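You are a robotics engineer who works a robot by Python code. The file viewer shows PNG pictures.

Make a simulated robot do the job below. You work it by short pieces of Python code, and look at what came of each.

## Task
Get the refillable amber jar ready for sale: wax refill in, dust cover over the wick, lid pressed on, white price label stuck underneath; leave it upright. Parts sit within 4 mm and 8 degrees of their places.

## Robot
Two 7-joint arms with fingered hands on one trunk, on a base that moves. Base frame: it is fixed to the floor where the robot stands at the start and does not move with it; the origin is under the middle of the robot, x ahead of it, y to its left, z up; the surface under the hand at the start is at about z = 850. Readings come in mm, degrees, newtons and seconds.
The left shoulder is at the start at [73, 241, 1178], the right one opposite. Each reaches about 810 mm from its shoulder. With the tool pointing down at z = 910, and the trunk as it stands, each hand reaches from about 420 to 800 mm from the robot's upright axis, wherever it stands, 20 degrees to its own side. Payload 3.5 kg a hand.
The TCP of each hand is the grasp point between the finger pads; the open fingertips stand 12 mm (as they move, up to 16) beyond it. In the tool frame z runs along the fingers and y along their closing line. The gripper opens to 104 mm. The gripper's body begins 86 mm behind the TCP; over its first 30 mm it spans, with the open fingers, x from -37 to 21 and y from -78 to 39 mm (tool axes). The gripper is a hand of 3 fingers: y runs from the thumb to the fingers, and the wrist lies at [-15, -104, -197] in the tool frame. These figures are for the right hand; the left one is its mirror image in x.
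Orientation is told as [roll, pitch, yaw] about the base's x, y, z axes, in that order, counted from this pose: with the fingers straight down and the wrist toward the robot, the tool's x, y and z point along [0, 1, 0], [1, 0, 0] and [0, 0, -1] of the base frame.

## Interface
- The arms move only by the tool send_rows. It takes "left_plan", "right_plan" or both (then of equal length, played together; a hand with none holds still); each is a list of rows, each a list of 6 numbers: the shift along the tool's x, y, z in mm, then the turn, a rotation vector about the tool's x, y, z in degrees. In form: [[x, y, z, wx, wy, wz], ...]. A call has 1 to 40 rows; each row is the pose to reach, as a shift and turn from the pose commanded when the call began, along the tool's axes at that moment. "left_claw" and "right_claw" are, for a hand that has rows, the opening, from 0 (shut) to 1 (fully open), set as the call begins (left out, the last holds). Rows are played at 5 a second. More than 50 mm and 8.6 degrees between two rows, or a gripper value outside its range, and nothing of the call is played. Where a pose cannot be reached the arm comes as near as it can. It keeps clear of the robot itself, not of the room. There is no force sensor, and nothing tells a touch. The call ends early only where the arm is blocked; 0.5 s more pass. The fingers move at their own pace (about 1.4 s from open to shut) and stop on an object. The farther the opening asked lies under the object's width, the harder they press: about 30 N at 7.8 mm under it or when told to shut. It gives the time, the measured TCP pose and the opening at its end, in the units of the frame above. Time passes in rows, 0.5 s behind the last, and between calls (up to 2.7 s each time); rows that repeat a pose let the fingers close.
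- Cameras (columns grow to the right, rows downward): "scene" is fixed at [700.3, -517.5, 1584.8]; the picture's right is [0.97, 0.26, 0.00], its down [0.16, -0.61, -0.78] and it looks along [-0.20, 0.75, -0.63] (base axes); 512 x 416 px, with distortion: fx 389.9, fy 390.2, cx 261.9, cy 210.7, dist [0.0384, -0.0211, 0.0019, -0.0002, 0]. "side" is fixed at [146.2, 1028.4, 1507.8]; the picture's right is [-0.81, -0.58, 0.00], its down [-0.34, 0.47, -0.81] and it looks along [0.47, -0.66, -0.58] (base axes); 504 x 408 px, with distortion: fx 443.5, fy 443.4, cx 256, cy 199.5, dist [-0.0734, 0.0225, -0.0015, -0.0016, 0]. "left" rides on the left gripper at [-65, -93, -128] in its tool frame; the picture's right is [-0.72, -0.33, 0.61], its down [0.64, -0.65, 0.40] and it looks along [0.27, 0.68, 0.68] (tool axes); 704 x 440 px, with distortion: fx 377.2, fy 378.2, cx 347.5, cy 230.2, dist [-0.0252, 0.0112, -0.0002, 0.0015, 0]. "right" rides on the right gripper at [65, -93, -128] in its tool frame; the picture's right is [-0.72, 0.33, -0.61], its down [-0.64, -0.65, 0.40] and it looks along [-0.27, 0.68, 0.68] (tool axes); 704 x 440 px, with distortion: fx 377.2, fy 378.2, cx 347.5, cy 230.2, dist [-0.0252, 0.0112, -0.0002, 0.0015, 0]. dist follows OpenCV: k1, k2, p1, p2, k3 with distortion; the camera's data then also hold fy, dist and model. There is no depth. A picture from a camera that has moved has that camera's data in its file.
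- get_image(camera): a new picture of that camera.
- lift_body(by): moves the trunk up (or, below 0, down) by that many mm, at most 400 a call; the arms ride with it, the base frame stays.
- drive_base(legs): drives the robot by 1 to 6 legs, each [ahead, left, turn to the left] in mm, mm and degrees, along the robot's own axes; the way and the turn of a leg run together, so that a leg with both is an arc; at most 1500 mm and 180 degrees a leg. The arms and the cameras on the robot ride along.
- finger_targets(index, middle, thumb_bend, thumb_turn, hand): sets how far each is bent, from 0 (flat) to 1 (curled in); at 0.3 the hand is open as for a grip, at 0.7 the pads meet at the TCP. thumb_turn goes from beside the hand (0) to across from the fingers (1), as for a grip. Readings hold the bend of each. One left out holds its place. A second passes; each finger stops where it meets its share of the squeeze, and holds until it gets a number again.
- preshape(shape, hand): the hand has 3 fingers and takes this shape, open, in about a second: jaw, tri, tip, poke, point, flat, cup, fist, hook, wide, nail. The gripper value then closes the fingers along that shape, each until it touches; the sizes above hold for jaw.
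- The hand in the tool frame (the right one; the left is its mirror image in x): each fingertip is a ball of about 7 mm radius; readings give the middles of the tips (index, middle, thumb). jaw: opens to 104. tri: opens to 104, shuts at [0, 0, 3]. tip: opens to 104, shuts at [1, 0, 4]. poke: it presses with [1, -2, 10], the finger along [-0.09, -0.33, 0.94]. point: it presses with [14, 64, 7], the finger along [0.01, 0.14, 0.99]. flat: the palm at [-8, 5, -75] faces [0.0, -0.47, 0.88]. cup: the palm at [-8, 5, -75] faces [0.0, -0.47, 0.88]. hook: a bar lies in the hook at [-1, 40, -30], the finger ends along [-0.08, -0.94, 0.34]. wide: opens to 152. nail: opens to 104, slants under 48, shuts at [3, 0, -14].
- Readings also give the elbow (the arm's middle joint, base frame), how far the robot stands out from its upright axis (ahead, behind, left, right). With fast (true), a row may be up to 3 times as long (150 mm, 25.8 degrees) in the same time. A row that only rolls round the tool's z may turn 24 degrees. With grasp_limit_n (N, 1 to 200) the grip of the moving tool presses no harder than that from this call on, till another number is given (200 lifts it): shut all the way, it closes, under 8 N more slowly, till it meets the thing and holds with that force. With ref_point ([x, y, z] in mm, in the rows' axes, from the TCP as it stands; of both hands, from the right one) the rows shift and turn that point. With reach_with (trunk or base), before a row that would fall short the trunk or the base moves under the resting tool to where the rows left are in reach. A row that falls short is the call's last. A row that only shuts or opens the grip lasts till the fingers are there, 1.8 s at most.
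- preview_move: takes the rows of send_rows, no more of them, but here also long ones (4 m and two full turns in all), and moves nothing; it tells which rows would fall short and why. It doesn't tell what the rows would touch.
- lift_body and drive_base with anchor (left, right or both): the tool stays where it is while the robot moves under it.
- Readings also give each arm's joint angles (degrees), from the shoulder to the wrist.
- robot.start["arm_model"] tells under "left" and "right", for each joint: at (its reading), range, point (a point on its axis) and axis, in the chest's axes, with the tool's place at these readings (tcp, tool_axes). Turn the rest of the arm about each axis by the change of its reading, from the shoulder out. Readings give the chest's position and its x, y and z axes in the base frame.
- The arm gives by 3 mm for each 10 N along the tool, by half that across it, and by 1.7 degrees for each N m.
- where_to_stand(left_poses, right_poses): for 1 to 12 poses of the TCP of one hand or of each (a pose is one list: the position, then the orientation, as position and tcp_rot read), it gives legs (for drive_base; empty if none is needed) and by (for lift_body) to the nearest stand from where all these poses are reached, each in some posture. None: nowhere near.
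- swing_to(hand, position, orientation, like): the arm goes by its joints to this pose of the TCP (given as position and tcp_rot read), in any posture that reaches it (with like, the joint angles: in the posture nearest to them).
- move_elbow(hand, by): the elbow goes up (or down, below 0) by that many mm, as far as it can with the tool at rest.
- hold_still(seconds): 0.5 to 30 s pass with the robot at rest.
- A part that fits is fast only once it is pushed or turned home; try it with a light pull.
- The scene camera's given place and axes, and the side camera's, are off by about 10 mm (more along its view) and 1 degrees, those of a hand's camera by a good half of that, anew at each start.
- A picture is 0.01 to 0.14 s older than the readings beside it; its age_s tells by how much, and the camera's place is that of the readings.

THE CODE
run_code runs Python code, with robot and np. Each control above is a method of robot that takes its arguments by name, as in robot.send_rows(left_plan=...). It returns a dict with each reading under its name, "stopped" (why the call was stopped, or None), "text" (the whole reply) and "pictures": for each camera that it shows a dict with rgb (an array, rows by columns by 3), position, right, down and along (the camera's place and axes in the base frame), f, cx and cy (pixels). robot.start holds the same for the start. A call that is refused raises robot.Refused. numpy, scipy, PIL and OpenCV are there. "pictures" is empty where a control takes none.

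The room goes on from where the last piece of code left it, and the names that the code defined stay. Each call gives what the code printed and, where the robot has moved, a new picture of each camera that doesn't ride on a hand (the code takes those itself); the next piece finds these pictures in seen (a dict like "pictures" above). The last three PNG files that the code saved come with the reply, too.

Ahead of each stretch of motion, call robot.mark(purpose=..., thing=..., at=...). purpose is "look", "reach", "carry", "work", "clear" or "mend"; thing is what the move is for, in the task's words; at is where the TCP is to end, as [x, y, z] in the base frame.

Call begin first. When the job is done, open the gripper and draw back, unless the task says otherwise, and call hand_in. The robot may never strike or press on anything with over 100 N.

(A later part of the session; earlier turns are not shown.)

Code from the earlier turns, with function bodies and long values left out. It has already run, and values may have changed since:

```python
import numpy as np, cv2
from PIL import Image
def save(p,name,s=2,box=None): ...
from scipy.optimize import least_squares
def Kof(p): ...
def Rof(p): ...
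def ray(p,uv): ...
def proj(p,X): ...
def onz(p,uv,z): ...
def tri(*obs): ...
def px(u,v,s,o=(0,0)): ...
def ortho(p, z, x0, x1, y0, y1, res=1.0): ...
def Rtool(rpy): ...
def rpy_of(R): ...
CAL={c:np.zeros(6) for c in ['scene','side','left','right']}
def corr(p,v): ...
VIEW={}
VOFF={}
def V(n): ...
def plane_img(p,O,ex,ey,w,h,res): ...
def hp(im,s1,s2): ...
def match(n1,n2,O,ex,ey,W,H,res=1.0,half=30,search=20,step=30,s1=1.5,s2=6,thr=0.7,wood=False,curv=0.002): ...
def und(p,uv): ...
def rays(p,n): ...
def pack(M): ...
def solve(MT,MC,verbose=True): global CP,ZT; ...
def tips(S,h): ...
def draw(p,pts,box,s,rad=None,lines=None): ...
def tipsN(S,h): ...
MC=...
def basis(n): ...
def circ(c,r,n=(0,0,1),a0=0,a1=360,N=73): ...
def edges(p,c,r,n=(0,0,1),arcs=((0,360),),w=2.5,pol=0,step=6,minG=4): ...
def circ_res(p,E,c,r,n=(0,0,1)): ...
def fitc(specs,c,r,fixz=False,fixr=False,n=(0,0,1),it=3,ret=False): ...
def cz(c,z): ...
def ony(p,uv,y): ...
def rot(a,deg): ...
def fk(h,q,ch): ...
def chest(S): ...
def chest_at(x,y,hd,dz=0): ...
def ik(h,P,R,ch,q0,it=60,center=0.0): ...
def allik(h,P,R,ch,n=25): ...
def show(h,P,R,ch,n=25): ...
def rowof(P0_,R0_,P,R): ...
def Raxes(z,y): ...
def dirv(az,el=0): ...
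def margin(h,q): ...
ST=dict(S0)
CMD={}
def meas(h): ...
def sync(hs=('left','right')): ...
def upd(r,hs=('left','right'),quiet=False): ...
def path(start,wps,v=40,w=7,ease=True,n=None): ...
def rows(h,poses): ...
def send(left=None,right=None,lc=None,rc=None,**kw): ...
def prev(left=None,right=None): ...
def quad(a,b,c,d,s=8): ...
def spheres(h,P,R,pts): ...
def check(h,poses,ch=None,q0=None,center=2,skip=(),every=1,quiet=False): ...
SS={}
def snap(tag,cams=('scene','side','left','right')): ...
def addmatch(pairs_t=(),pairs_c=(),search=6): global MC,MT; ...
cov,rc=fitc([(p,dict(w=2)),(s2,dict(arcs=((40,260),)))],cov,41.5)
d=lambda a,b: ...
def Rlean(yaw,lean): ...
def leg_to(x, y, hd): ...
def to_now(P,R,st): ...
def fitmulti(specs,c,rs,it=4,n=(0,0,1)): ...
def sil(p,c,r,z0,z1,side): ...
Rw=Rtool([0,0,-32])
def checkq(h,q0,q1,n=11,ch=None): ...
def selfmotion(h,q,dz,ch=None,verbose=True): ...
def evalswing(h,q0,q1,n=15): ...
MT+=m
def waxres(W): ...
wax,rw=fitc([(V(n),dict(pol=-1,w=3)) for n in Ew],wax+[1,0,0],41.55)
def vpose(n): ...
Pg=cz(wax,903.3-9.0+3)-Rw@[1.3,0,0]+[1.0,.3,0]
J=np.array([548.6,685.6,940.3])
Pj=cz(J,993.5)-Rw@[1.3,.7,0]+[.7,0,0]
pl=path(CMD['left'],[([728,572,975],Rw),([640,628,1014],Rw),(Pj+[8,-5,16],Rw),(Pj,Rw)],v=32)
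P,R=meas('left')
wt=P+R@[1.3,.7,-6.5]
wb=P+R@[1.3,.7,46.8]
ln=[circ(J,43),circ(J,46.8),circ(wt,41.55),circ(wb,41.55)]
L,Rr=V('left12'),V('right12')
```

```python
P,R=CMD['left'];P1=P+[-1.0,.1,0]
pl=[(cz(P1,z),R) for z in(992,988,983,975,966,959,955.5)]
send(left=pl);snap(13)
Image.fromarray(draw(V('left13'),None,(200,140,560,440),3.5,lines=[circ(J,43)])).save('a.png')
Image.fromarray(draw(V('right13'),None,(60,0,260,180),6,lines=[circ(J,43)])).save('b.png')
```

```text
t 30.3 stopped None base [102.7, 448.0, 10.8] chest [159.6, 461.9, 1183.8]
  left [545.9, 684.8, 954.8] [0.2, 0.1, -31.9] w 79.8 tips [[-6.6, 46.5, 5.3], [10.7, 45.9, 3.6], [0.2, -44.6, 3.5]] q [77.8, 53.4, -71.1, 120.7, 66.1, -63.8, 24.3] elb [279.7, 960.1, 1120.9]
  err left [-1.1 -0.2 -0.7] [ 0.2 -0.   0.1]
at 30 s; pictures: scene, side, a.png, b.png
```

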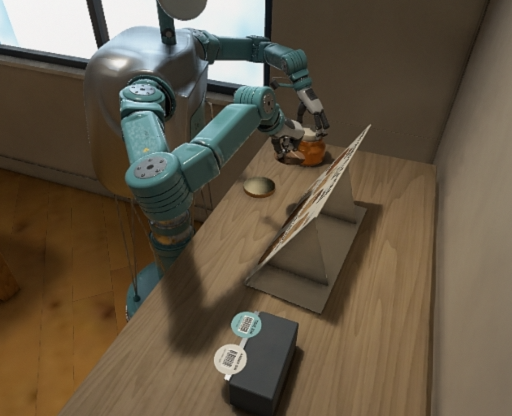

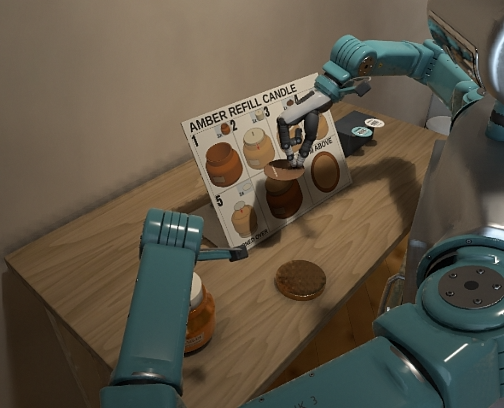

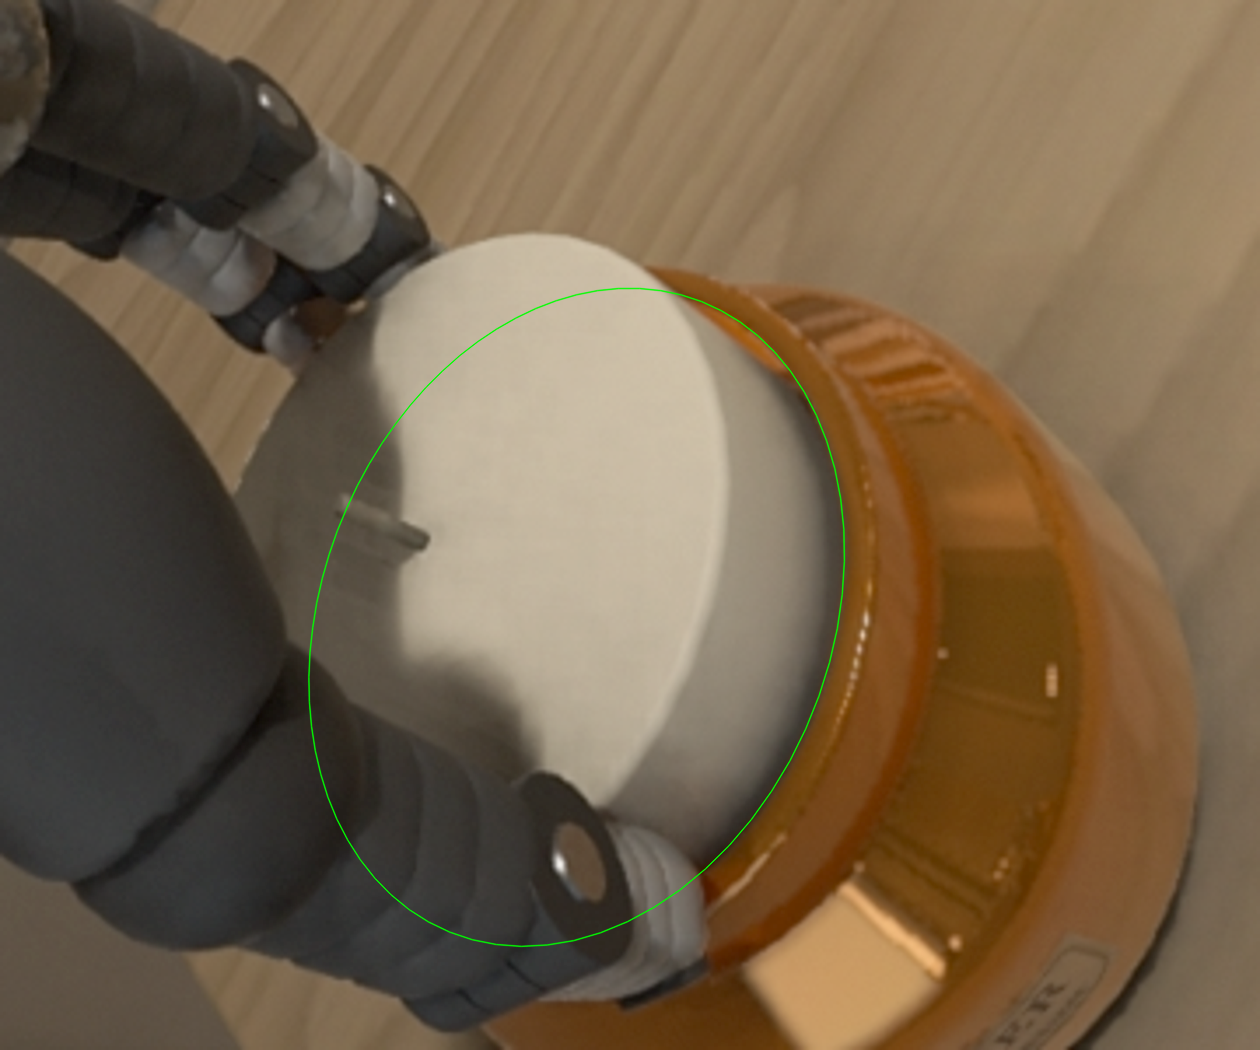

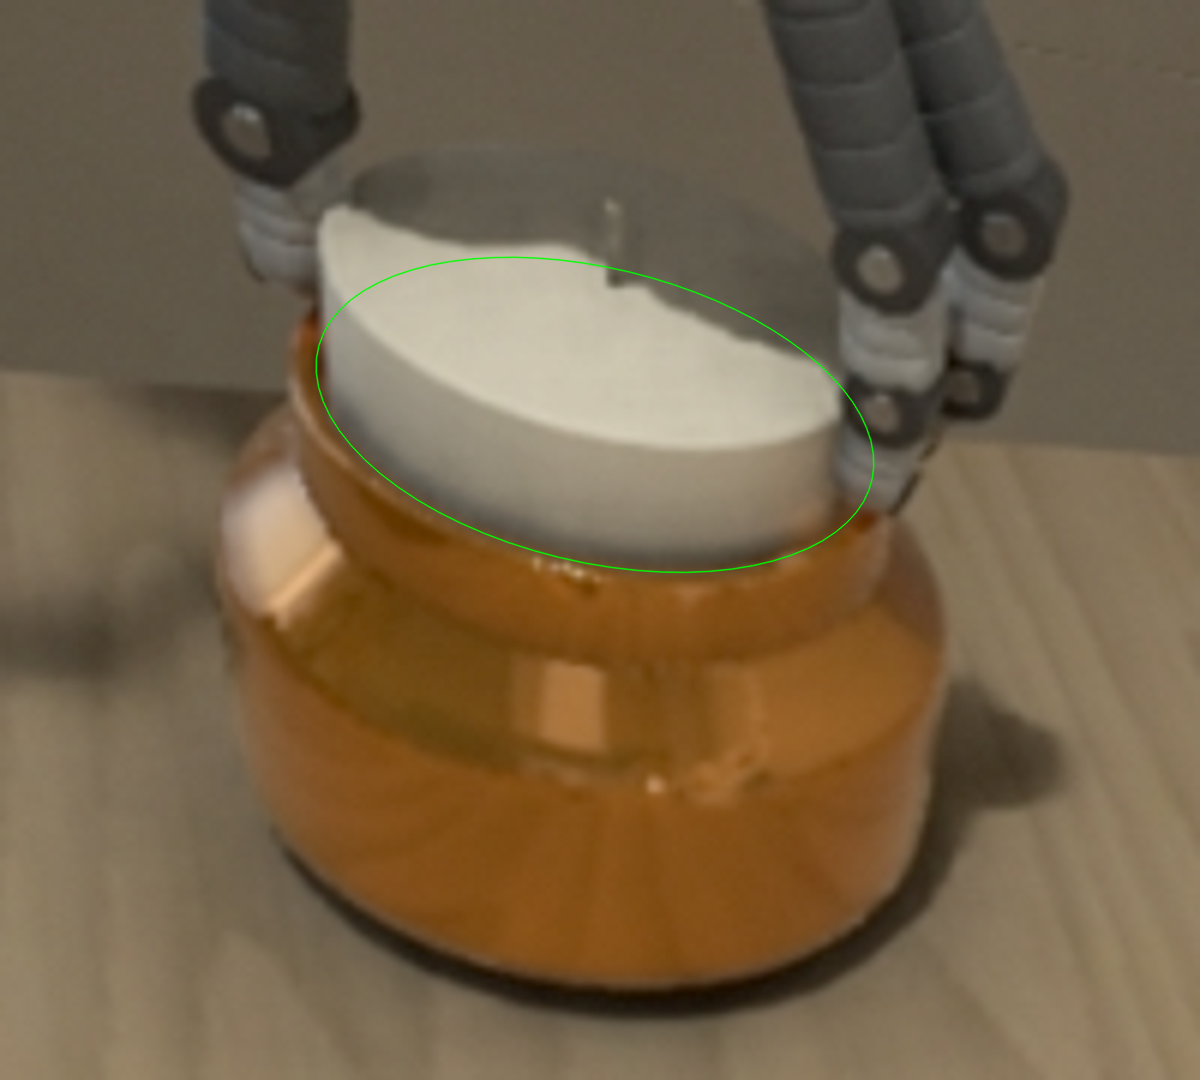

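```python
robot.mark(purpose='clear',thing='wax refill',at=[547,685,1000])
send(left=[CMD['left']]*2,lc=0.9);snap(14,['left','right'])
Image.fromarray(draw(V('left14'),None,(200,140,560,440),3,lines=[circ(J,43)])).save('a.png')
Image.fromarray(draw(V('right14'),None,(60,0,260,180),5,lines=[circ(J,43)])).save('b.png')
def Rside(az,tilt,flip=0): return rot(dirv(az),flip)@Raxes(dirv(az,-tilt),dirv(az+90))
for az in(-25,-45):
    print('az',az);Rs=Rside(az,24);G=cz(J,888)
    pl=path(CMD['left'],[(cz(J,1000)+[-5,5,0],Rw),(cz(J,985)-70*dirv(az),Rside(az,50,45)),(G-85*Rs[:,2],Rs),(G,Rs)])
    q=check('left',pl,every=3,skip=[('fing','jar')])
    pl2=path((G,Rs),[(G+[0,0,60],Rs),([520,560,1030],Rside(az,24,45)),([500,450,1060],Rside(az,24,110)),([500,400,1050],Rside(az,24,180))])
    check('left',pl2,q0=q,every=3,skip=['jar'])
```

```text
t 31.8 stopped None base [102.7, 448.0, 10.8] chest [159.4, 461.8, 1183.8]
  left [545.9, 684.7, 954.7] [0.1, 0.0, -32.0] w 95.5 tips [[-6.9, 54.1, 4.6], [10.9, 53.8, 4.2], [0.0, -55.6, 3.2]] q [77.8, 53.4, -71.0, 120.7, 66.0, -63.7, 24.2] elb [280.4, 961.8, 1118.5]
  err left [-1.1 -0.3 -0.8] [ 0.1 -0.1 -0. ]
az -25
0 [546. 687. 977.] e0 [ 80  54 -70 121  69 -66  24] m23 elb [ 281.  961. 1128.] (98, 'palm', 'jar')
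3 [526. 701. 999.] e0 [ 77  62 -67 136  52 -65  46] m8 elb [ 239.  981. 1131.] (85, 'upper', 'lwall')
6 [513. 706. 997.] e46 [ 66  64 -68 143  20 -75  72] m1 elb [ 220.  982. 1106.] (86, 'upper', 'lwall')
9 [503. 710. 994.] e86 [ 53  57 -72 143 -12 -94  86] m1 elb [ 224.  962. 1054.] (106, 'upper', 'lwall')
12 [493. 713. 990.] e42 [  39   44  -75  143  -44 -107   90] m1 elb [224. 913. 983.] (105, 'palm', 'jar')
15 [484. 716. 982.] e0 [  24   35  -69  141  -66 -105  100] m3 elb [186. 867. 932.] (100, 'palm', 'jar')
18 [481. 717. 966.] e18 [ 12  38 -56 143 -57 -94 117] m1 elb [134. 871. 930.] (94, 'palm', 'jar')
21 [479. 718. 943.] e35 [  1  45 -43 143 -42 -78 137] m1 elb [ 89. 897. 953.] (84, 'fing', 'table')
24 [537. 691. 893.] e0 [  5  34 -41 131 -38 -65 139] m13 elb [112. 853. 919.] (11, 'palm', 'jar')
25 [549. 686. 888.] e0 [  6  31 -40 128 -38 -63 138] m16 elb [118. 841. 912.] (-2, 'palm', 'jar')
0 [549. 686. 910.] e0 [  7  30 -39 132 -35 -66 133] m12 elb [122. 838. 911.] (46, 'fing', 'table')
3 [540. 649. 995.] e0 [ 12  21 -45 141 -45 -78 114] m3 elb [156. 797. 894.] (125, 'wrist', 'table')
6 [ 527.  591. 1020.] e0 [ 12  14 -58 135 -70 -74 105] m9 elb [160. 755. 884.] (116, 'fore', 'table')
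9 [ 516.  541. 1037.] e0 [ 14  10 -67 126 -89 -70  99] m18 elb [169. 737. 882.] (100, 'fore', 'table')
12 [ 508.  502. 1050.] e0 [  18   10  -72  121 -100  -66   92] m23 elb [186. 740. 885.] (81, 'fore', 'table')
15 [ 502.  469. 1058.] e0 [  23   12  -76  117 -107  -60   84] m27 elb [207. 752. 891.] (62, 'fore', 'table')
18 [ 500.  443. 1060.] e0 [  29   15  -79  113 -113  -54   78] m31 elb [234. 771. 904.] (40, 'fore', 'table')
21 [ 500.  423. 1059.] e0 [  36   18  -82  112 -115  -45   69] m32 elb [260. 793. 921.] (33, 'fore', 'table')
24 [ 500.  408. 1057.] e0 [  41   22  -82  115 -113  -32   57] m29 elb [277. 816. 940.] (39, 'cam', 'table')
27 [ 500.  401. 1051.] e0 [  40   24  -75  120 -102  -11   34] m24 elb [270. 828. 941.] (59, 'cam', 'table')
28 [ 500.  400. 1050.] e0 [ 38  24 -71 121 -98  -6  28] m23 elb [261. 824. 935.] (62, 'cam', 'table')
az -45
0 [546. 687. 977.] e0 [ 80  54 -70 121  69 -66  24] m23 elb [ 281.  961. 1128.] (98, 'palm', 'jar')
3 [528. 708. 998.] e0 [ 74  66 -66 135  55 -58  41] m9 elb [ 221.  988. 1132.] (81, 'upper', 'lwall')
6 [518. 718. 996.] e24 [ 58  73 -63 143  19 -54  72] m1 elb [ 172.  996. 1119.] (77, 'upper', 'lwall')
9 [509. 726. 992.] e68 [ 39  72 -62 143 -20 -64  99] m1 elb [ 151.  990. 1088.] (85, 'upper', 'lwall')
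12 [500. 734. 986.] e35 [ 24  61 -62 143 -48 -78 112] m1 elb [ 144.  961. 1024.] (102, 'palm', 'jar')
15 [496. 738. 970.] e30 [ 17  63 -55 143 -44 -73 130] m1 elb [ 124.  962. 1027.] (96, 'palm', 'jar')
18 [495. 740. 952.] e12 [ 11  71 -46 143 -32 -57 150] m1 elb [ 107.  980. 1065.] (90, 'fing', 'table')
21 [516. 718. 905.] e0 [  9  63 -43 133 -27 -42 154] m11 elb [ 109.  962. 1027.] (41, 'fing', 'table')
23 [549. 686. 888.] e0 [ 14  51 -45 127 -24 -43 143] m17 elb [132. 926. 977.] (-2, 'palm', 'jar')
0 [549. 686. 910.] e0 [ 15  52 -43 131 -19 -45 140] m13 elb [135. 931. 983.] (46, 'fing', 'table')
3 [540. 649. 994.] e0 [ 19  45 -44 143 -22 -60 125] m1 elb [157. 911. 963.] (124, 'wrist', 'table')
6 [ 527.  591. 1020.] e0 [ 16  32 -53 141 -49 -58 112] m3 elb [158. 851. 919.] (119, 'wrist', 'table')
9 [ 516.  540. 1037.] e0 [ 15  25 -61 135 -72 -52 105] m9 elb [161. 812. 900.] (105, 'wrist', 'table')
12 [ 508.  501. 1050.] e0 [ 19  22 -66 128 -91 -47 104] m16 elb [178. 803. 899.] (81, 'fore', 'table')
15 [ 502.  469. 1058.] e0 [  26   23  -72  122 -106  -45  104] m22 elb [211. 810. 909.] (55, 'fore', 'table')
18 [ 500.  443. 1060.] e0 [  37   24  -79  115 -119  -45  106] m29 elb [254. 825. 932.] (35, 'wrist', 'table')
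21 [ 500.  423. 1059.] e0 [  48   25  -86  111 -127  -43  103] m33 elb [295. 838. 963.] (36, 'fore', 'table')
24 [ 500.  408. 1057.] e0 [  59   27  -92  110 -132  -38   97] m32 elb [ 327.  851. 1001.] (41, 'cam', 'table')
27 [ 500.  401. 1051.] e0 [  70   28  -98  110 -135  -32   91] m29 elb [ 352.  862. 1045.] (59, 'cam', 'table')
28 [ 500.  400. 1050.] e0 [  72   28 -100  110 -134  -31   90] m30 elb [ 356.  863. 1053.] (62, 'cam', 'table')
at 32 s; pictures: scene, side, a.png, b.png
```

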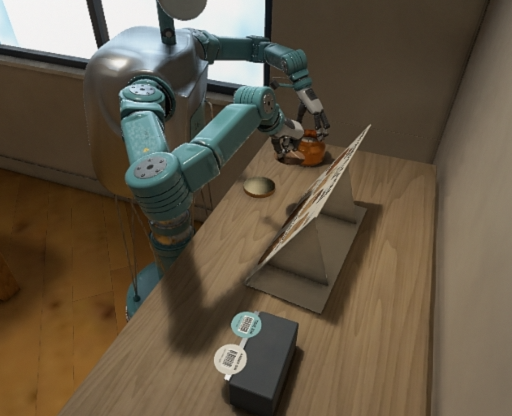

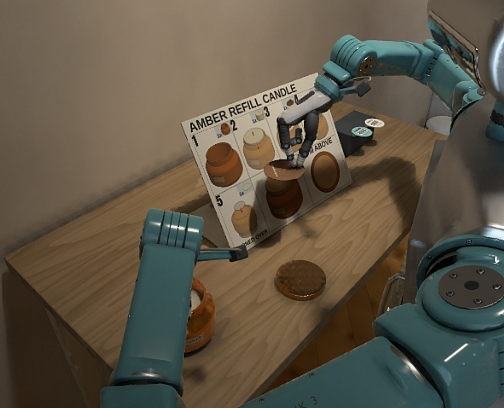

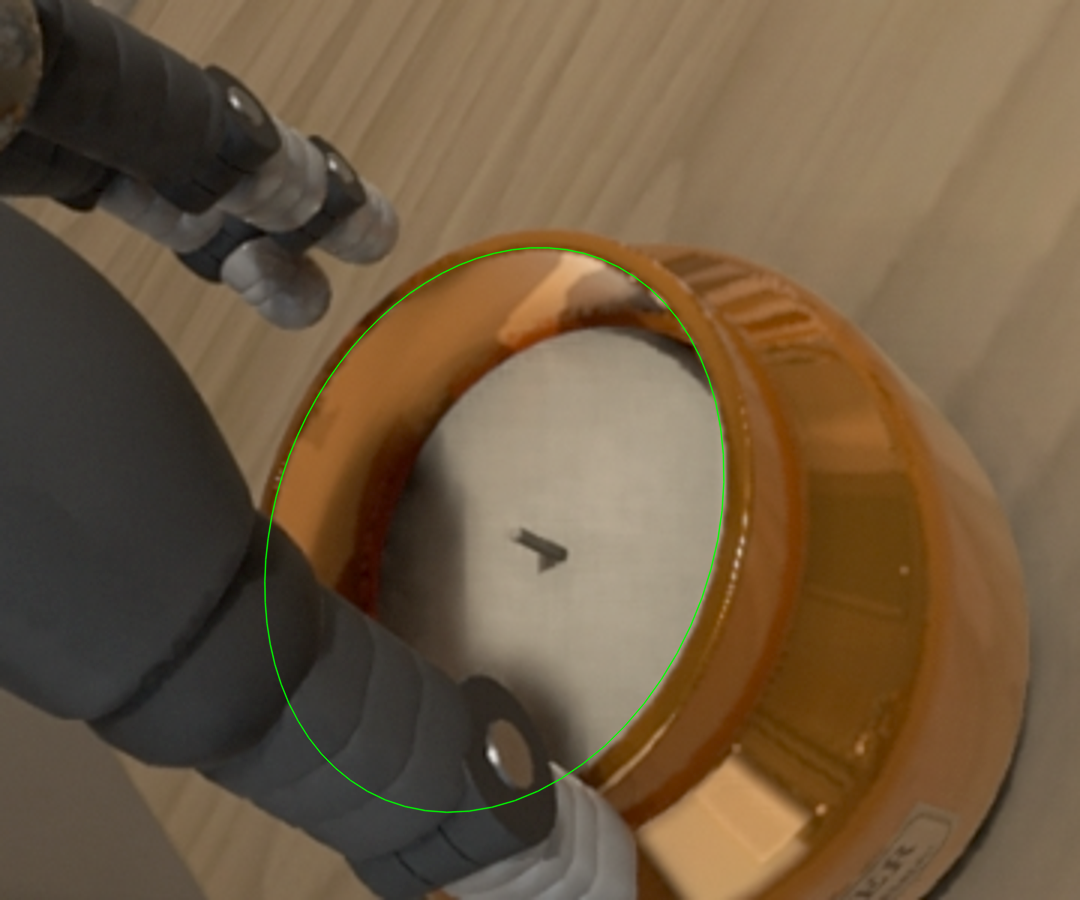

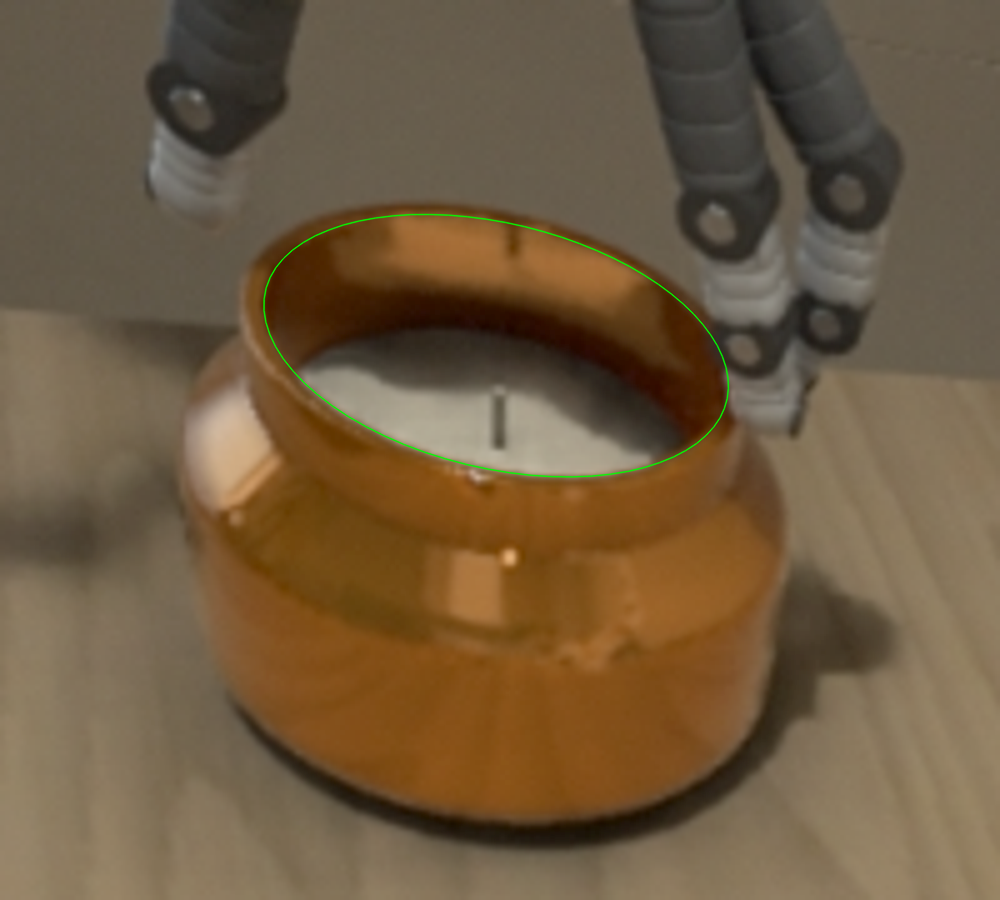

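```python
L,Rr=V('left14'),V('right14')
wk0,e0=tri((L,px(561,553,3,(200,140))),(Rr,px(499,447,5,(60,0))));wk1,e1=tri((L,px(517,535,3,(200,140))),(Rr,px(499,391,5,(60,0))));print(wk0,e0,wk1,e1)
def chest_var(dz,unbow):
    c,R=chest(ST);bx,by,bh=ST['robot x, y, heading']
    if unbow: return c+[0,0,dz]-53*dirv(bh),rot([0,0,1],bh)
    return c+[0,0,dz],R
for dz,ub in[(0,0),(110,0),(110,1)]:
    ch=chest_var(dz,ub);print('---',dz,ub)
    for nm,P,R in[('cov45',[532,669,928],Rlean(45,18)),('cov45hi',[532,669,990],Rlean(45,18)),('cov30',[528,674,928],Rlean(30,18)),('cov60',[537,665,928],Rlean(60,18)),('lid60',[548,685,938],Rtool([0,0,60])),('lid75',[548,685,938],Rtool([0,0,75])),('lidpick',[438,461,862],Rtool([0,0,60]))]:
        q,e,pts=ik('right',np.array(P,float),R,ch,[95,20,-100,90,-110,50,-130],60,center=3);print(nm,'e%.0f'%e,np.round(q),'m%.0f'%margin('right',q),np.round(pts[3]))
    if dz:
      for az in(-30,):
        Rs=Rside(az,24);G=cz(J,888)
        pl=path((CMD['left'][0]+[0,0,dz],Rw),[(cz(J,1000)-40*dirv(az),Rside(az,50,45)),(G-80*Rs[:,2],Rs),(G,Rs)])
        q=check('left',pl,ch,every=3,skip=[('fing','jar')])
```

```text
[547.7 686.4 913.7] [0.0, 0.0] [547.4 686.7 927.1] [0.3, 0.3]
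--- 0 0
cov45 e0 [  93.    9.  -97.   96. -122.   50. -110.] m32 [ 523.  265. 1147.]
cov45hi e0 [ 100.   10.  -94.   98. -114.   53. -111.] m33 [ 525.  263. 1189.]
cov30 e0 [  93.    6.  -98.  100. -133.   61.  -87.] m29 [ 520.  283. 1151.]
cov60 e0 [  92.   10.  -95.   89. -104.   44. -140.] m32 [ 523.  260. 1145.]
lid60 e0 [ 100.    0. -100.   87. -116.   52. -131.] m23 [ 515.  311. 1183.]
lid75 e0 [  98.    2.  -98.   83. -104.   47. -156.] m16 [ 517.  304. 1174.]
lidpick e0 [  80.   41. -103.  140. -151.   65. -118.] m4 [ 484.   99. 1097.]
--- 110 0
cov45 e0 [  78.    7. -100.   87. -135.   43. -111.] m29 [ 503.  271. 1182.]
cov45hi e0 [  86.    9.  -98.   93. -129.   47. -110.] m32 [ 517.  267. 1224.]
cov30 e0 [  77.    5. -100.   90. -148.   55.  -88.] m16 [ 499.  285. 1176.]
cov60 e0 [  81.    7. -102.   79. -110.   33. -144.] m28 [ 508.  274. 1196.]
lid60 e0 [  86.   -2. -105.   79. -129.   46. -130.] m21 [ 504.  320. 1220.]
lid75 e0 [  87.   -1. -105.   75. -112.   37. -156.] m16 [ 506.  316. 1223.]
lidpick e12 [  52.   41.  -94.  125. -163.   57. -131.] m1 [ 424.   89. 1112.]
0 [ 546.  685. 1065.] e0 [ 76  55 -71 124  61 -63  29] m20 elb [ 274.  963. 1226.] (101, 'upper', 'lwall')
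3 [ 543.  688. 1060.] e0 [ 65  58 -70 137  26 -65  55] m7 elb [ 246.  968. 1198.] (99, 'upper', 'lwall')
6 [ 538.  691. 1052.] e0 [ 50  54 -70 142  -8 -76  73] m2 elb [ 228.  951. 1148.] (116, 'upper', 'lwall')
9 [ 531.  695. 1038.] e0 [ 34  46 -69 138 -38 -84  86] m6 elb [ 204.  916. 1089.] (140, 'palm', 'jar')
12 [ 520.  702. 1015.] e0 [ 20  37 -65 129 -60 -87 102] m15 elb [ 167.  873. 1043.] (111, 'palm', 'jar')
15 [506. 711. 984.] e0 [  9  35 -59 123 -68 -83 125] m21 elb [ 125.  855. 1029.] (87, 'palm', 'jar')
18 [495. 717. 962.] e0 [  2  41 -51 126 -59 -70 142] m18 elb [  91.  876. 1047.] (82, 'palm', 'jar')
21 [486. 722. 926.] e0 [ -5  46 -43 123 -53 -51 163] m9 elb [  66.  897. 1069.] (63, 'fing', 'table')
24 [549. 686. 888.] e0 [  3  30 -42 107 -53 -44 157] m15 elb [ 105.  834. 1020.] (-2, 'palm', 'jar')
--- 110 1
cov45 e0 [  73.    4. -102.   72. -121.   35. -124.] m27 [ 453.  283. 1199.]
cov45hi e0 [  80.    6. -100.   79. -117.   40. -123.] m29 [ 465.  273. 1236.]
cov30 e0 [  71.    2. -101.   77. -140.   46.  -97.] m24 [ 448.  289. 1190.]
cov60 e0 [  70.    2.  -96.   62.  -95.   36. -166.] m6 [ 448.  288. 1188.]
lid60 e0 [  78.   -5. -105.   64. -116.   39. -145.] m18 [ 445.  329. 1223.]
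lid75 e24 [  78.   -6. -106.   57.  -93.   34. -171.] m1 [ 445.  332. 1226.]
lidpick e0 [  58.   38. -104.  116. -159.   47. -127.] m5 [ 413.  100. 1154.]
0 [ 546.  685. 1065.] e0 [ 72  49 -74 111  65 -59  22] m33 elb [ 247.  939. 1234.] (127, 'upper', 'lwall')
3 [ 543.  688. 1060.] e0 [ 61  54 -72 125  30 -59  50] m19 elb [ 217.  948. 1205.] (120, 'upper', 'lwall')
6 [ 538.  691. 1052.] e0 [ 46  51 -69 131  -3 -69  72] m13 elb [ 198.  935. 1155.] (135, 'upper', 'lwall')
9 [ 531.  695. 1038.] e0 [ 31  44 -67 129 -31 -78  87] m15 elb [ 177.  903. 1098.] (140, 'palm', 'jar')
12 [ 520.  702. 1015.] e0 [ 18  35 -63 121 -54 -82 103] m23 elb [ 146.  859. 1049.] (111, 'palm', 'jar')
15 [506. 711. 984.] e0 [  8  32 -56 116 -62 -78 125] m28 elb [ 107.  839. 1030.] (87, 'palm', 'jar')
18 [495. 717. 962.] e0 [  1  37 -48 119 -52 -66 140] m25 elb [  72.  858. 1040.] (82, 'palm', 'jar')
21 [486. 722. 926.] e0 [ -6  41 -40 116 -45 -46 156] m16 elb [  43.  873. 1054.] (63, 'fing', 'table')
24 [549. 686. 888.] e0 [  1  25 -39  98 -47 -39 152] m20 elb [  89.  808. 1014.] (-2, 'palm', 'jar')
at 32 s; pictures: none, as the robot has not moved
```

```python
robot.mark(purpose='clear',thing='wax refill',at=[547,685,1055])
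r=upd(robot.lift_body(by=100));sync();print(r['chest axes'],r['stands out'],r['trunk travel left (down, up)'])
snap(15)
az=-35;Rs=Rside(az,24);G=cz(J,885)
pl=path(CMD['left'],[(cz(J,1000)-40*dirv(az),Rside(az,50,45)),(G-75*Rs[:,2],Rs)])
check('left',pl+[(G-35*Rs[:,2],Rs),(G,Rs)],every=3);prev(pl+[(G-35*Rs[:,2],Rs),(G,Rs)])
save(V('left15'),'a.png',1.5);save(V('right15'),'b.png',1.5)
```

```text
t 33.6 stopped None base [102.8, 448.0, 10.8] chest [134.8, 456.9, 1279.6]
  left [548.5, 684.9, 1053.6] [0.1, 0.1, -32.0] w 95.3 tips [[-6.9, 54.1, 4.6], [10.9, 53.8, 4.2], [0.0, -55.6, 3.2]] q [62.3, 46.4, -54.8, 114.4, 64.0, -72.4, 15.9] elb [269.0, 932.4, 1172.4]
  right [526.1, 359.2, 1150.3] [18.0, 0.1, 37.3] w 0.0 tips [[0.2, 5.2, 4.6], [-8.8, -1.7, -58.1], [0.6, -4.7, 3.5]] q [67.8, 63.7, -46.9, 131.0, -96.5, 72.5, -137.2] elb [387.7, -3.7, 1227.2]
[[0.9794, 0.1867, -0.0764], [-0.1872, 0.9823, 0.0001], [0.0751, 0.0143, 0.9971]] [544.0, 240.0, 517.0, 574.0] [-377.0, 377.0]
0 [ 548.  685. 1054.] e0 [ 61  48 -55 117  60 -70  20] m27 elb [ 260.  937. 1171.] (117, 'fing', 'jar')
3 [ 543.  689. 1051.] e0 [ 49  53 -54 131  30 -65  43] m13 elb [ 218.  948. 1147.] (104, 'fing', 'jar')
6 [ 537.  693. 1044.] e0 [ 33  50 -52 137  -5 -68  63] m7 elb [ 183.  931. 1101.] (87, 'fing', 'jar')
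9 [ 530.  699. 1030.] e0 [ 17  41 -50 135 -37 -70  80] m9 elb [ 143.  890. 1047.] (66, 'fing', 'jar')
12 [ 518.  707. 1005.] e0 [  4  32 -47 126 -63 -68 102] m18 elb [ 101.  839. 1010.] (39, 'fing', 'jar')
15 [506. 716. 968.] e0 [ -3  31 -42 122 -65 -63 126] m22 elb [  69.  831. 1009.] (18, 'fing', 'jar')
18 [498. 721. 938.] e0 [ -8  36 -35 122 -52 -50 140] m22 elb [  47.  853. 1026.] (24, 'fing', 'jar')
21 [492. 725. 916.] e0 [-12  39 -28 119 -41 -34 148] m24 elb [  33.  866. 1038.] (26, 'fing', 'jar')
23 [549. 686. 885.] e0 [ -2  26 -32 105 -42 -32 141] m31 elb [  82.  813. 1000.] (-16, 'fing', 'jar')
every row is in reach
left fingertips at the last pose, as now bent (base frame): [[584.0, 726.0, 892.0], [577.0, 729.0, 875.0], [518.0, 639.0, 886.0]]
at 34 s; pictures: scene, side, a.png, b.png
```

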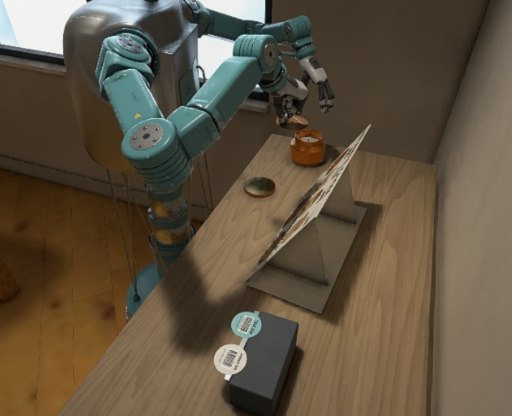

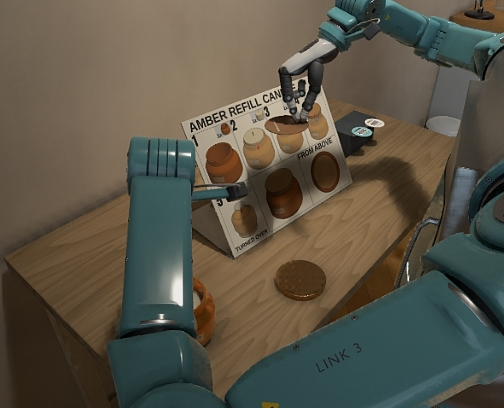

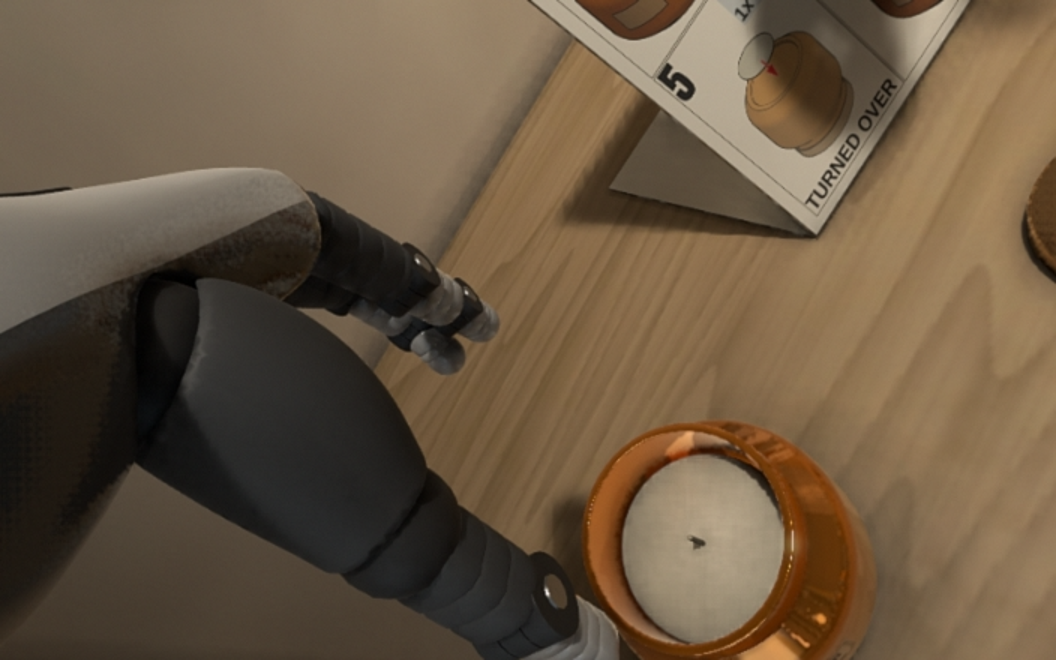

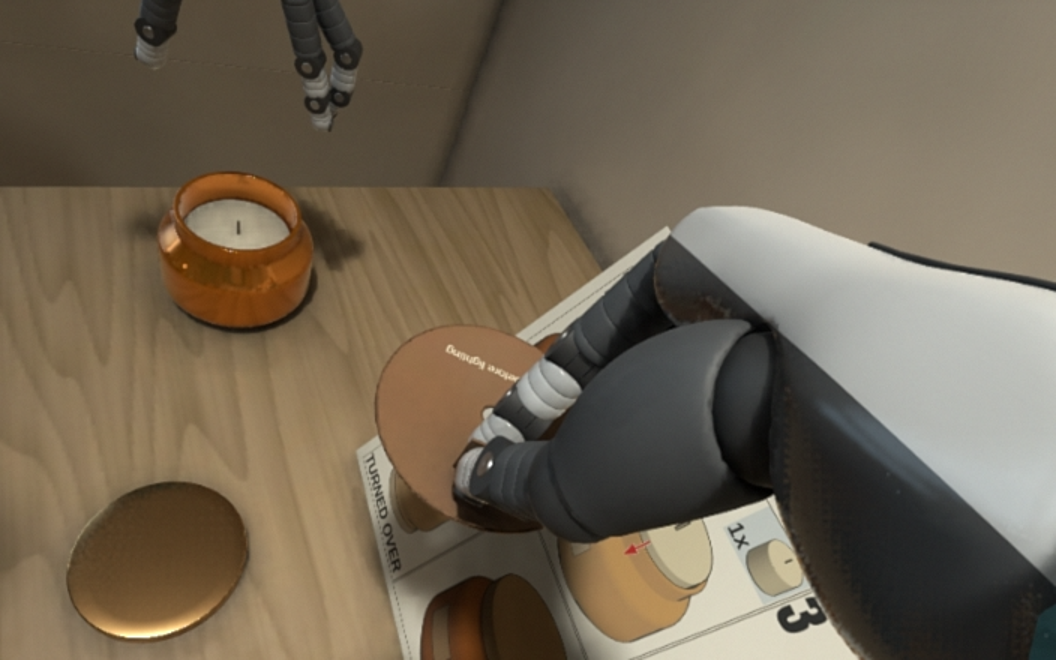

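```python
def fitdisc(specs,c,n,r,it=4,fixr=True,verbose=True):
    c=np.array(c,float);n=np.array(n,float);n/=np.linalg.norm(n)
    for k in range(it):
        Es=[(p,edges(p,c,r,n,**kw)) for p,kw in specs];Es=[e for e in Es if len(e[1])];u,v=basis(n);r0=r
        f=lambda x:np.concatenate([circ_res(p,E,x[:3],x[5],n+(x[3]*u+x[4]*v)/57.3) for p,E in Es]+[[(x[5]-r0)*(100 if fixr else .01)]])
        s=least_squares(f,np.r_[c,0,0,r],loss='cauchy',f_scale=.4);c=s.x[:3];n=n+(s.x[3]*u+s.x[4]*v)/57.3;n/=np.linalg.norm(n);r=s.x[5]
    sdv=np.sqrt(np.diag(np.linalg.pinv(s.jac.T@s.jac)))*.3
    if verbose: print('c',np.round(c,2).tolist(),'n',np.round(n,3).tolist(),'r %.2f'%r,[len(e[1]) for e in Es],'med %.2f'%np.median(np.abs(s.fun)),'sd',np.round(sdv,2).tolist())
    return c,n,r
P3,R3=np.array(SS['3']['right_position']),Rtool(SS['3']['right_tcp_rot'])
cT=R3.T@(cov-P3);nT=R3.T@[0,0,1.];print(cT,nT)
P,R=meas('right');Rr=V('right15')
c,n,_=fitdisc([(Rr,dict(arcs=((25,215),),w=5,step=4))],P+R@cT,R@nT,41.3)
c,n,_=fitdisc([(Rr,dict(arcs=((25,215),),w=2,step=4)),(V('side15'),dict(w=1.5)),(V('scene15'),dict(w=1.5,arcs=((150,330),)))],c,n,41.3,fixr=False)
print(R.T@(c-P),R.T@n*100)
Image.fromarray(np.hstack([draw(Rr,None,(235,200,405,370),5,lines=[circ(c,41.3,n)]),draw(V('side15'),None,(255,90,325,175),10,lines=[circ(c,41.3,n)])])).save('a.png')
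def jarclear(X,c=None):
    c=J if c is None else c;r=np.hypot(*(X[:2]-c[:2]));prof=np.array([[0,941],[47,941],[47,927],[57,915],[60,905],[60,865],[50,850]],float)
    return min(np.linalg.norm(np.array([r,X[2]])-(a+(b-a)*np.clip((np.array([r,X[2]])-a)@(b-a)/((b-a)@(b-a)),0,1))) for a,b in zip(prof[:-1],prof[1:]))
pl=path(CMD['left'],[(cz(J,1005)-45*dirv(az),Rside(az,50,45)),(G-70*Rs[:,2],Rs)])
print([round(min(jarclear(P+R@np.array(t)) for t in[[-6,83,-13],[11,83,-13],[0,-83,-13],[0,-75,-35],[0,65,-45],[8,0,-80]])-9) for P,R in pl])
```

```text
[-1.8 23.  12.2] [ 0.3  0.  -1. ]
c [541.96, 375.35, 1134.74] n [0.058, 0.066, 0.996] r 41.30 [47] med 0.24 sd [0.87, 1.04, 2.1, 0.54, 0.64, 0.0]
c [542.86, 376.91, 1131.9] n [0.05, 0.039, 0.998] r 41.02 [47, 56, 29] med 0.18 sd [0.1, 0.1, 0.11, 0.2, 0.17, 0.11]
[-1.9 24.1 18.7] [ 30.9   6.2 -94.9]
[118, 112, 105, 98, 91, 83, 76, 68, 60, 53, 46, 39, 33, 29, 31, 31, 34, 37, 40, 42, 44, 45]
at 34 s; pictures: a.png
```

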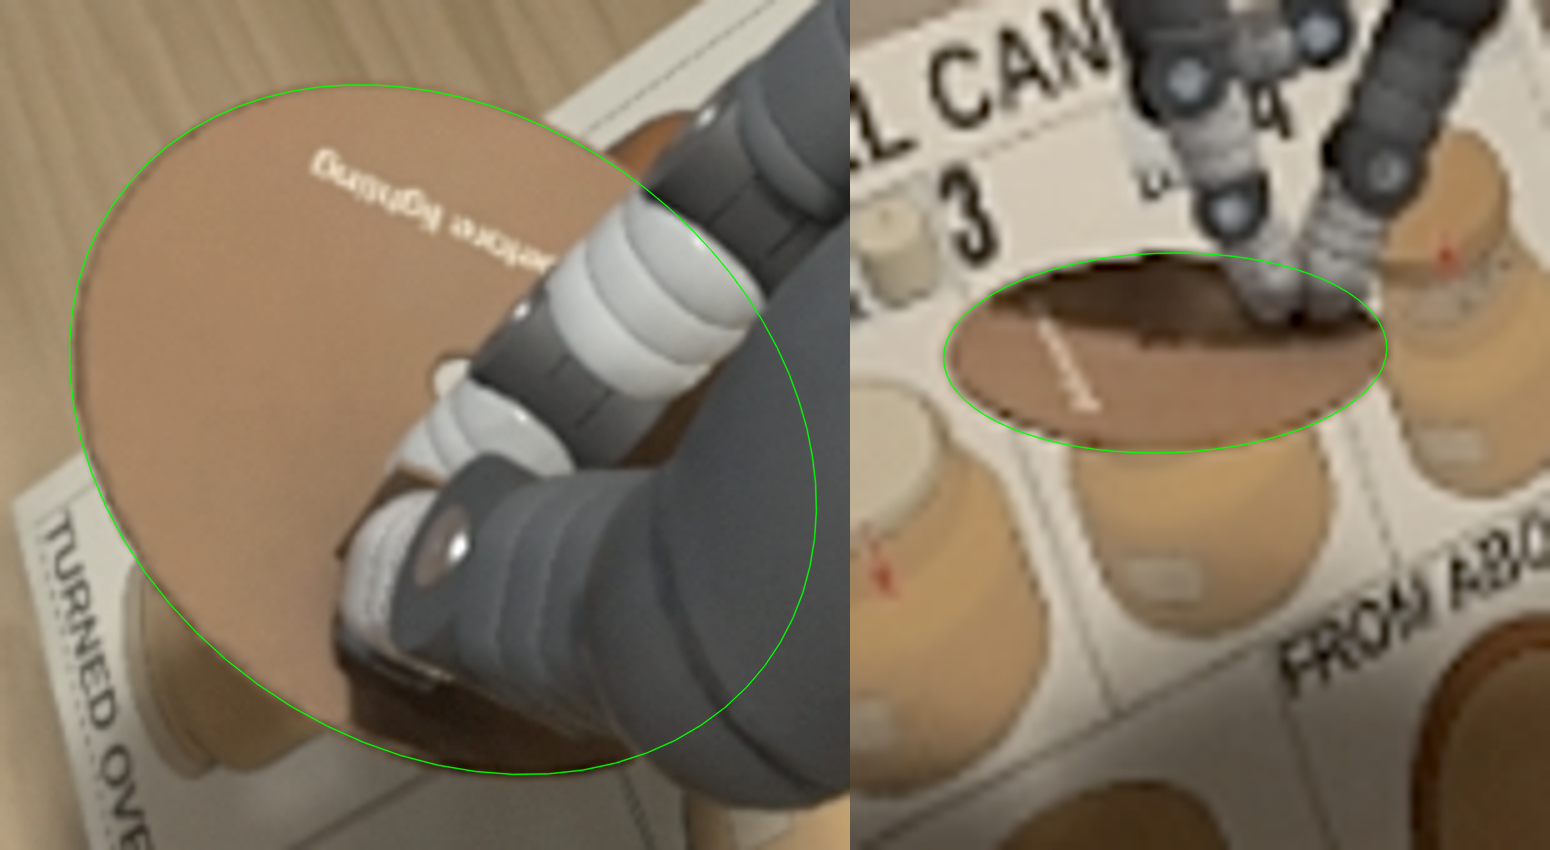

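```python
P,R=meas('right');cT=R.T@(c-P);nT=R.T@n
def align(a,b):
    a=a/np.linalg.norm(a);b=np.array(b,float)/np.linalg.norm(b);v=np.cross(a,b);s=np.linalg.norm(v)
    return np.eye(3) if s<1e-9 else rot(v,np.degrees(np.arctan2(s,a@b)))
Rcv=Rlean(45,18);Rcv=align(Rcv@nT,[0,0,1])@Rcv
Ph=cz(J,985)-Rcv@cT
pr=path(CMD['right'],[([528,520,1090],Rlean(42,18)),(Ph,Rcv)],n=len(pl))
def inter(pl,pr):
    qs={h:np.array(ST[h+'_joint angles'],float) for h in('left','right')};ch=chest(ST);out=[]
    for a,b in zip(pl,pr):
        S={}
        for h,(P,R) in(('left',a),('right',b)):
            qs[h],e,pts=ik(h,P,R,ch,qs[h],12,center=2);S[h]=[(k,)+s for k,v in spheres(h,P,R,pts).items() for s in v]
        out.append(min((round(float(np.linalg.norm(x[1]-y[1])-x[2]-y[2])),x[0],y[0]) for x in S['left'] for y in S['right']))
    print(out)
inter(pl+[(G,Rs)]*2,pr+[pr[-1],(Ph-[0,0,70],Rcv)]);check('right',pr,every=5);prev(pl,pr)
robot.mark(purpose='reach',thing='amber jar',at=list(map(float,G)))
upd(robot.preshape(shape='wide',hand='left'),['left'])
send(pl,pr,lc=1.0);snap(16)
save(V('left16'),'a.png',2);save(V('right16'),'b.png',2)
```

```text
[(252, 'fing', 'fing'), (239, 'fing', 'fing'), (227, 'fing', 'fing'), (215, 'fing', 'fing'), (203, 'fing', 'fing'), (192, 'fing', 'fing'), (181, 'fing', 'fing'), (172, 'fing', 'fing'), (160, 'cam', 'fing'), (144, 'cam', 'fing'), (130, 'cam', 'fing'), (117, 'cam', 'fing'), (108, 'cam', 'fing'), (104, 'cam', 'fing'), (103, 'cam', 'fing'), (104, 'cam', 'fing'), (105, 'cam', 'fing'), (108, 'cam', 'fing'), (111, 'cam', 'fing'), (111, 'fing', 'fing'), (106, 'fing', 'fing'), (104, 'fing', 'fing'), (60, 'cam', 'fing'), (38, 'fing', 'fing')]
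0 [ 526.  368. 1148.] e0 [  69   62  -49  130  -97   73 -136] m14 elb [ 398.    2. 1226.] (135, 'fing', 'card')
5 [ 527.  446. 1122.] e0 [  75   48  -61  127 -108   72 -128] m17 elb [ 447.   61. 1216.] (134, 'fing', 'card')
10 [ 528.  521. 1089.] e0 [  78   35  -72  118 -117   67 -123] m26 elb [ 477.  123. 1212.] (139, 'fing', 'card')
15 [ 530.  594. 1050.] e0 [  79   23  -81  107 -124   60 -120] m37 elb [ 491.  186. 1206.] (114, 'fing', 'jar')
20 [ 533.  660. 1005.] e0 [  78   12  -88   93 -130   51 -118] m34 elb [ 490.  247. 1194.] (69, 'fing', 'jar')
21 [ 534.  665. 1002.] e0 [  78   11  -89   92 -130   50 -118] m34 elb [ 489.  251. 1194.] (65, 'fing', 'jar')
every row is in reach
left fingertips at the last pose, as now bent (base frame): [[531.0, 762.0, 920.0], [525.0, 766.0, 904.0], [466.0, 675.0, 914.0]]
right fingertips at the last pose, as now bent (base frame): [[537.0, 670.0, 998.0], [549.0, 641.0, 1054.0], [530.0, 661.0, 998.0]]
t 34.5 stopped None base [102.7, 448.0, 10.8] chest [135.2, 457.0, 1280.2]
  left [547.3, 686.7, 1056.0] [0.0, 0.0, -31.9] w 150.9 tips [[-5.8, 81.6, -13.7], [10.8, 82.0, -12.9], [0.7, -82.7, -14.9]] q [62.4, 46.4, -54.8, 114.5, 64.0, -72.4, 15.9] elb [269.0, 932.4, 1172.4]
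t 39.4 stopped None base [102.7, 448.0, 10.8] chest [134.8, 457.8, 1282.4]
  left [495.8, 721.5, 915.0] [-66.2, 0.4, 54.9] w 152.0 tips [[-5.7, 82.4, -14.1], [11.4, 83.1, -13.9], [-0.3, -83.9, -14.7]] q [-7.5, 42.9, -34.8, 117.7, -44.2, -37.7, 154.8] elb [50.4, 880.7, 1049.6]
  right [534.5, 664.7, 1002.0] [17.9, -3.5, 44.6] w 0.0 tips [[0.2, 5.2, 4.6], [-8.8, -1.7, -58.1], [0.8, -5.4, 2.9]] q [64.0, 8.4, -72.7, 91.7, -136.7, 60.9, -130.0] elb [463.7, 258.3, 1135.4]
  err left [-0.4 -0.8  1.5] [-0.4  0.1 -0.1]
  err right [ 0.9 -0.3  0.2] [-0.1 -0.1 -0.4]
at 39 s; pictures: scene, side, a.png, b.png
```

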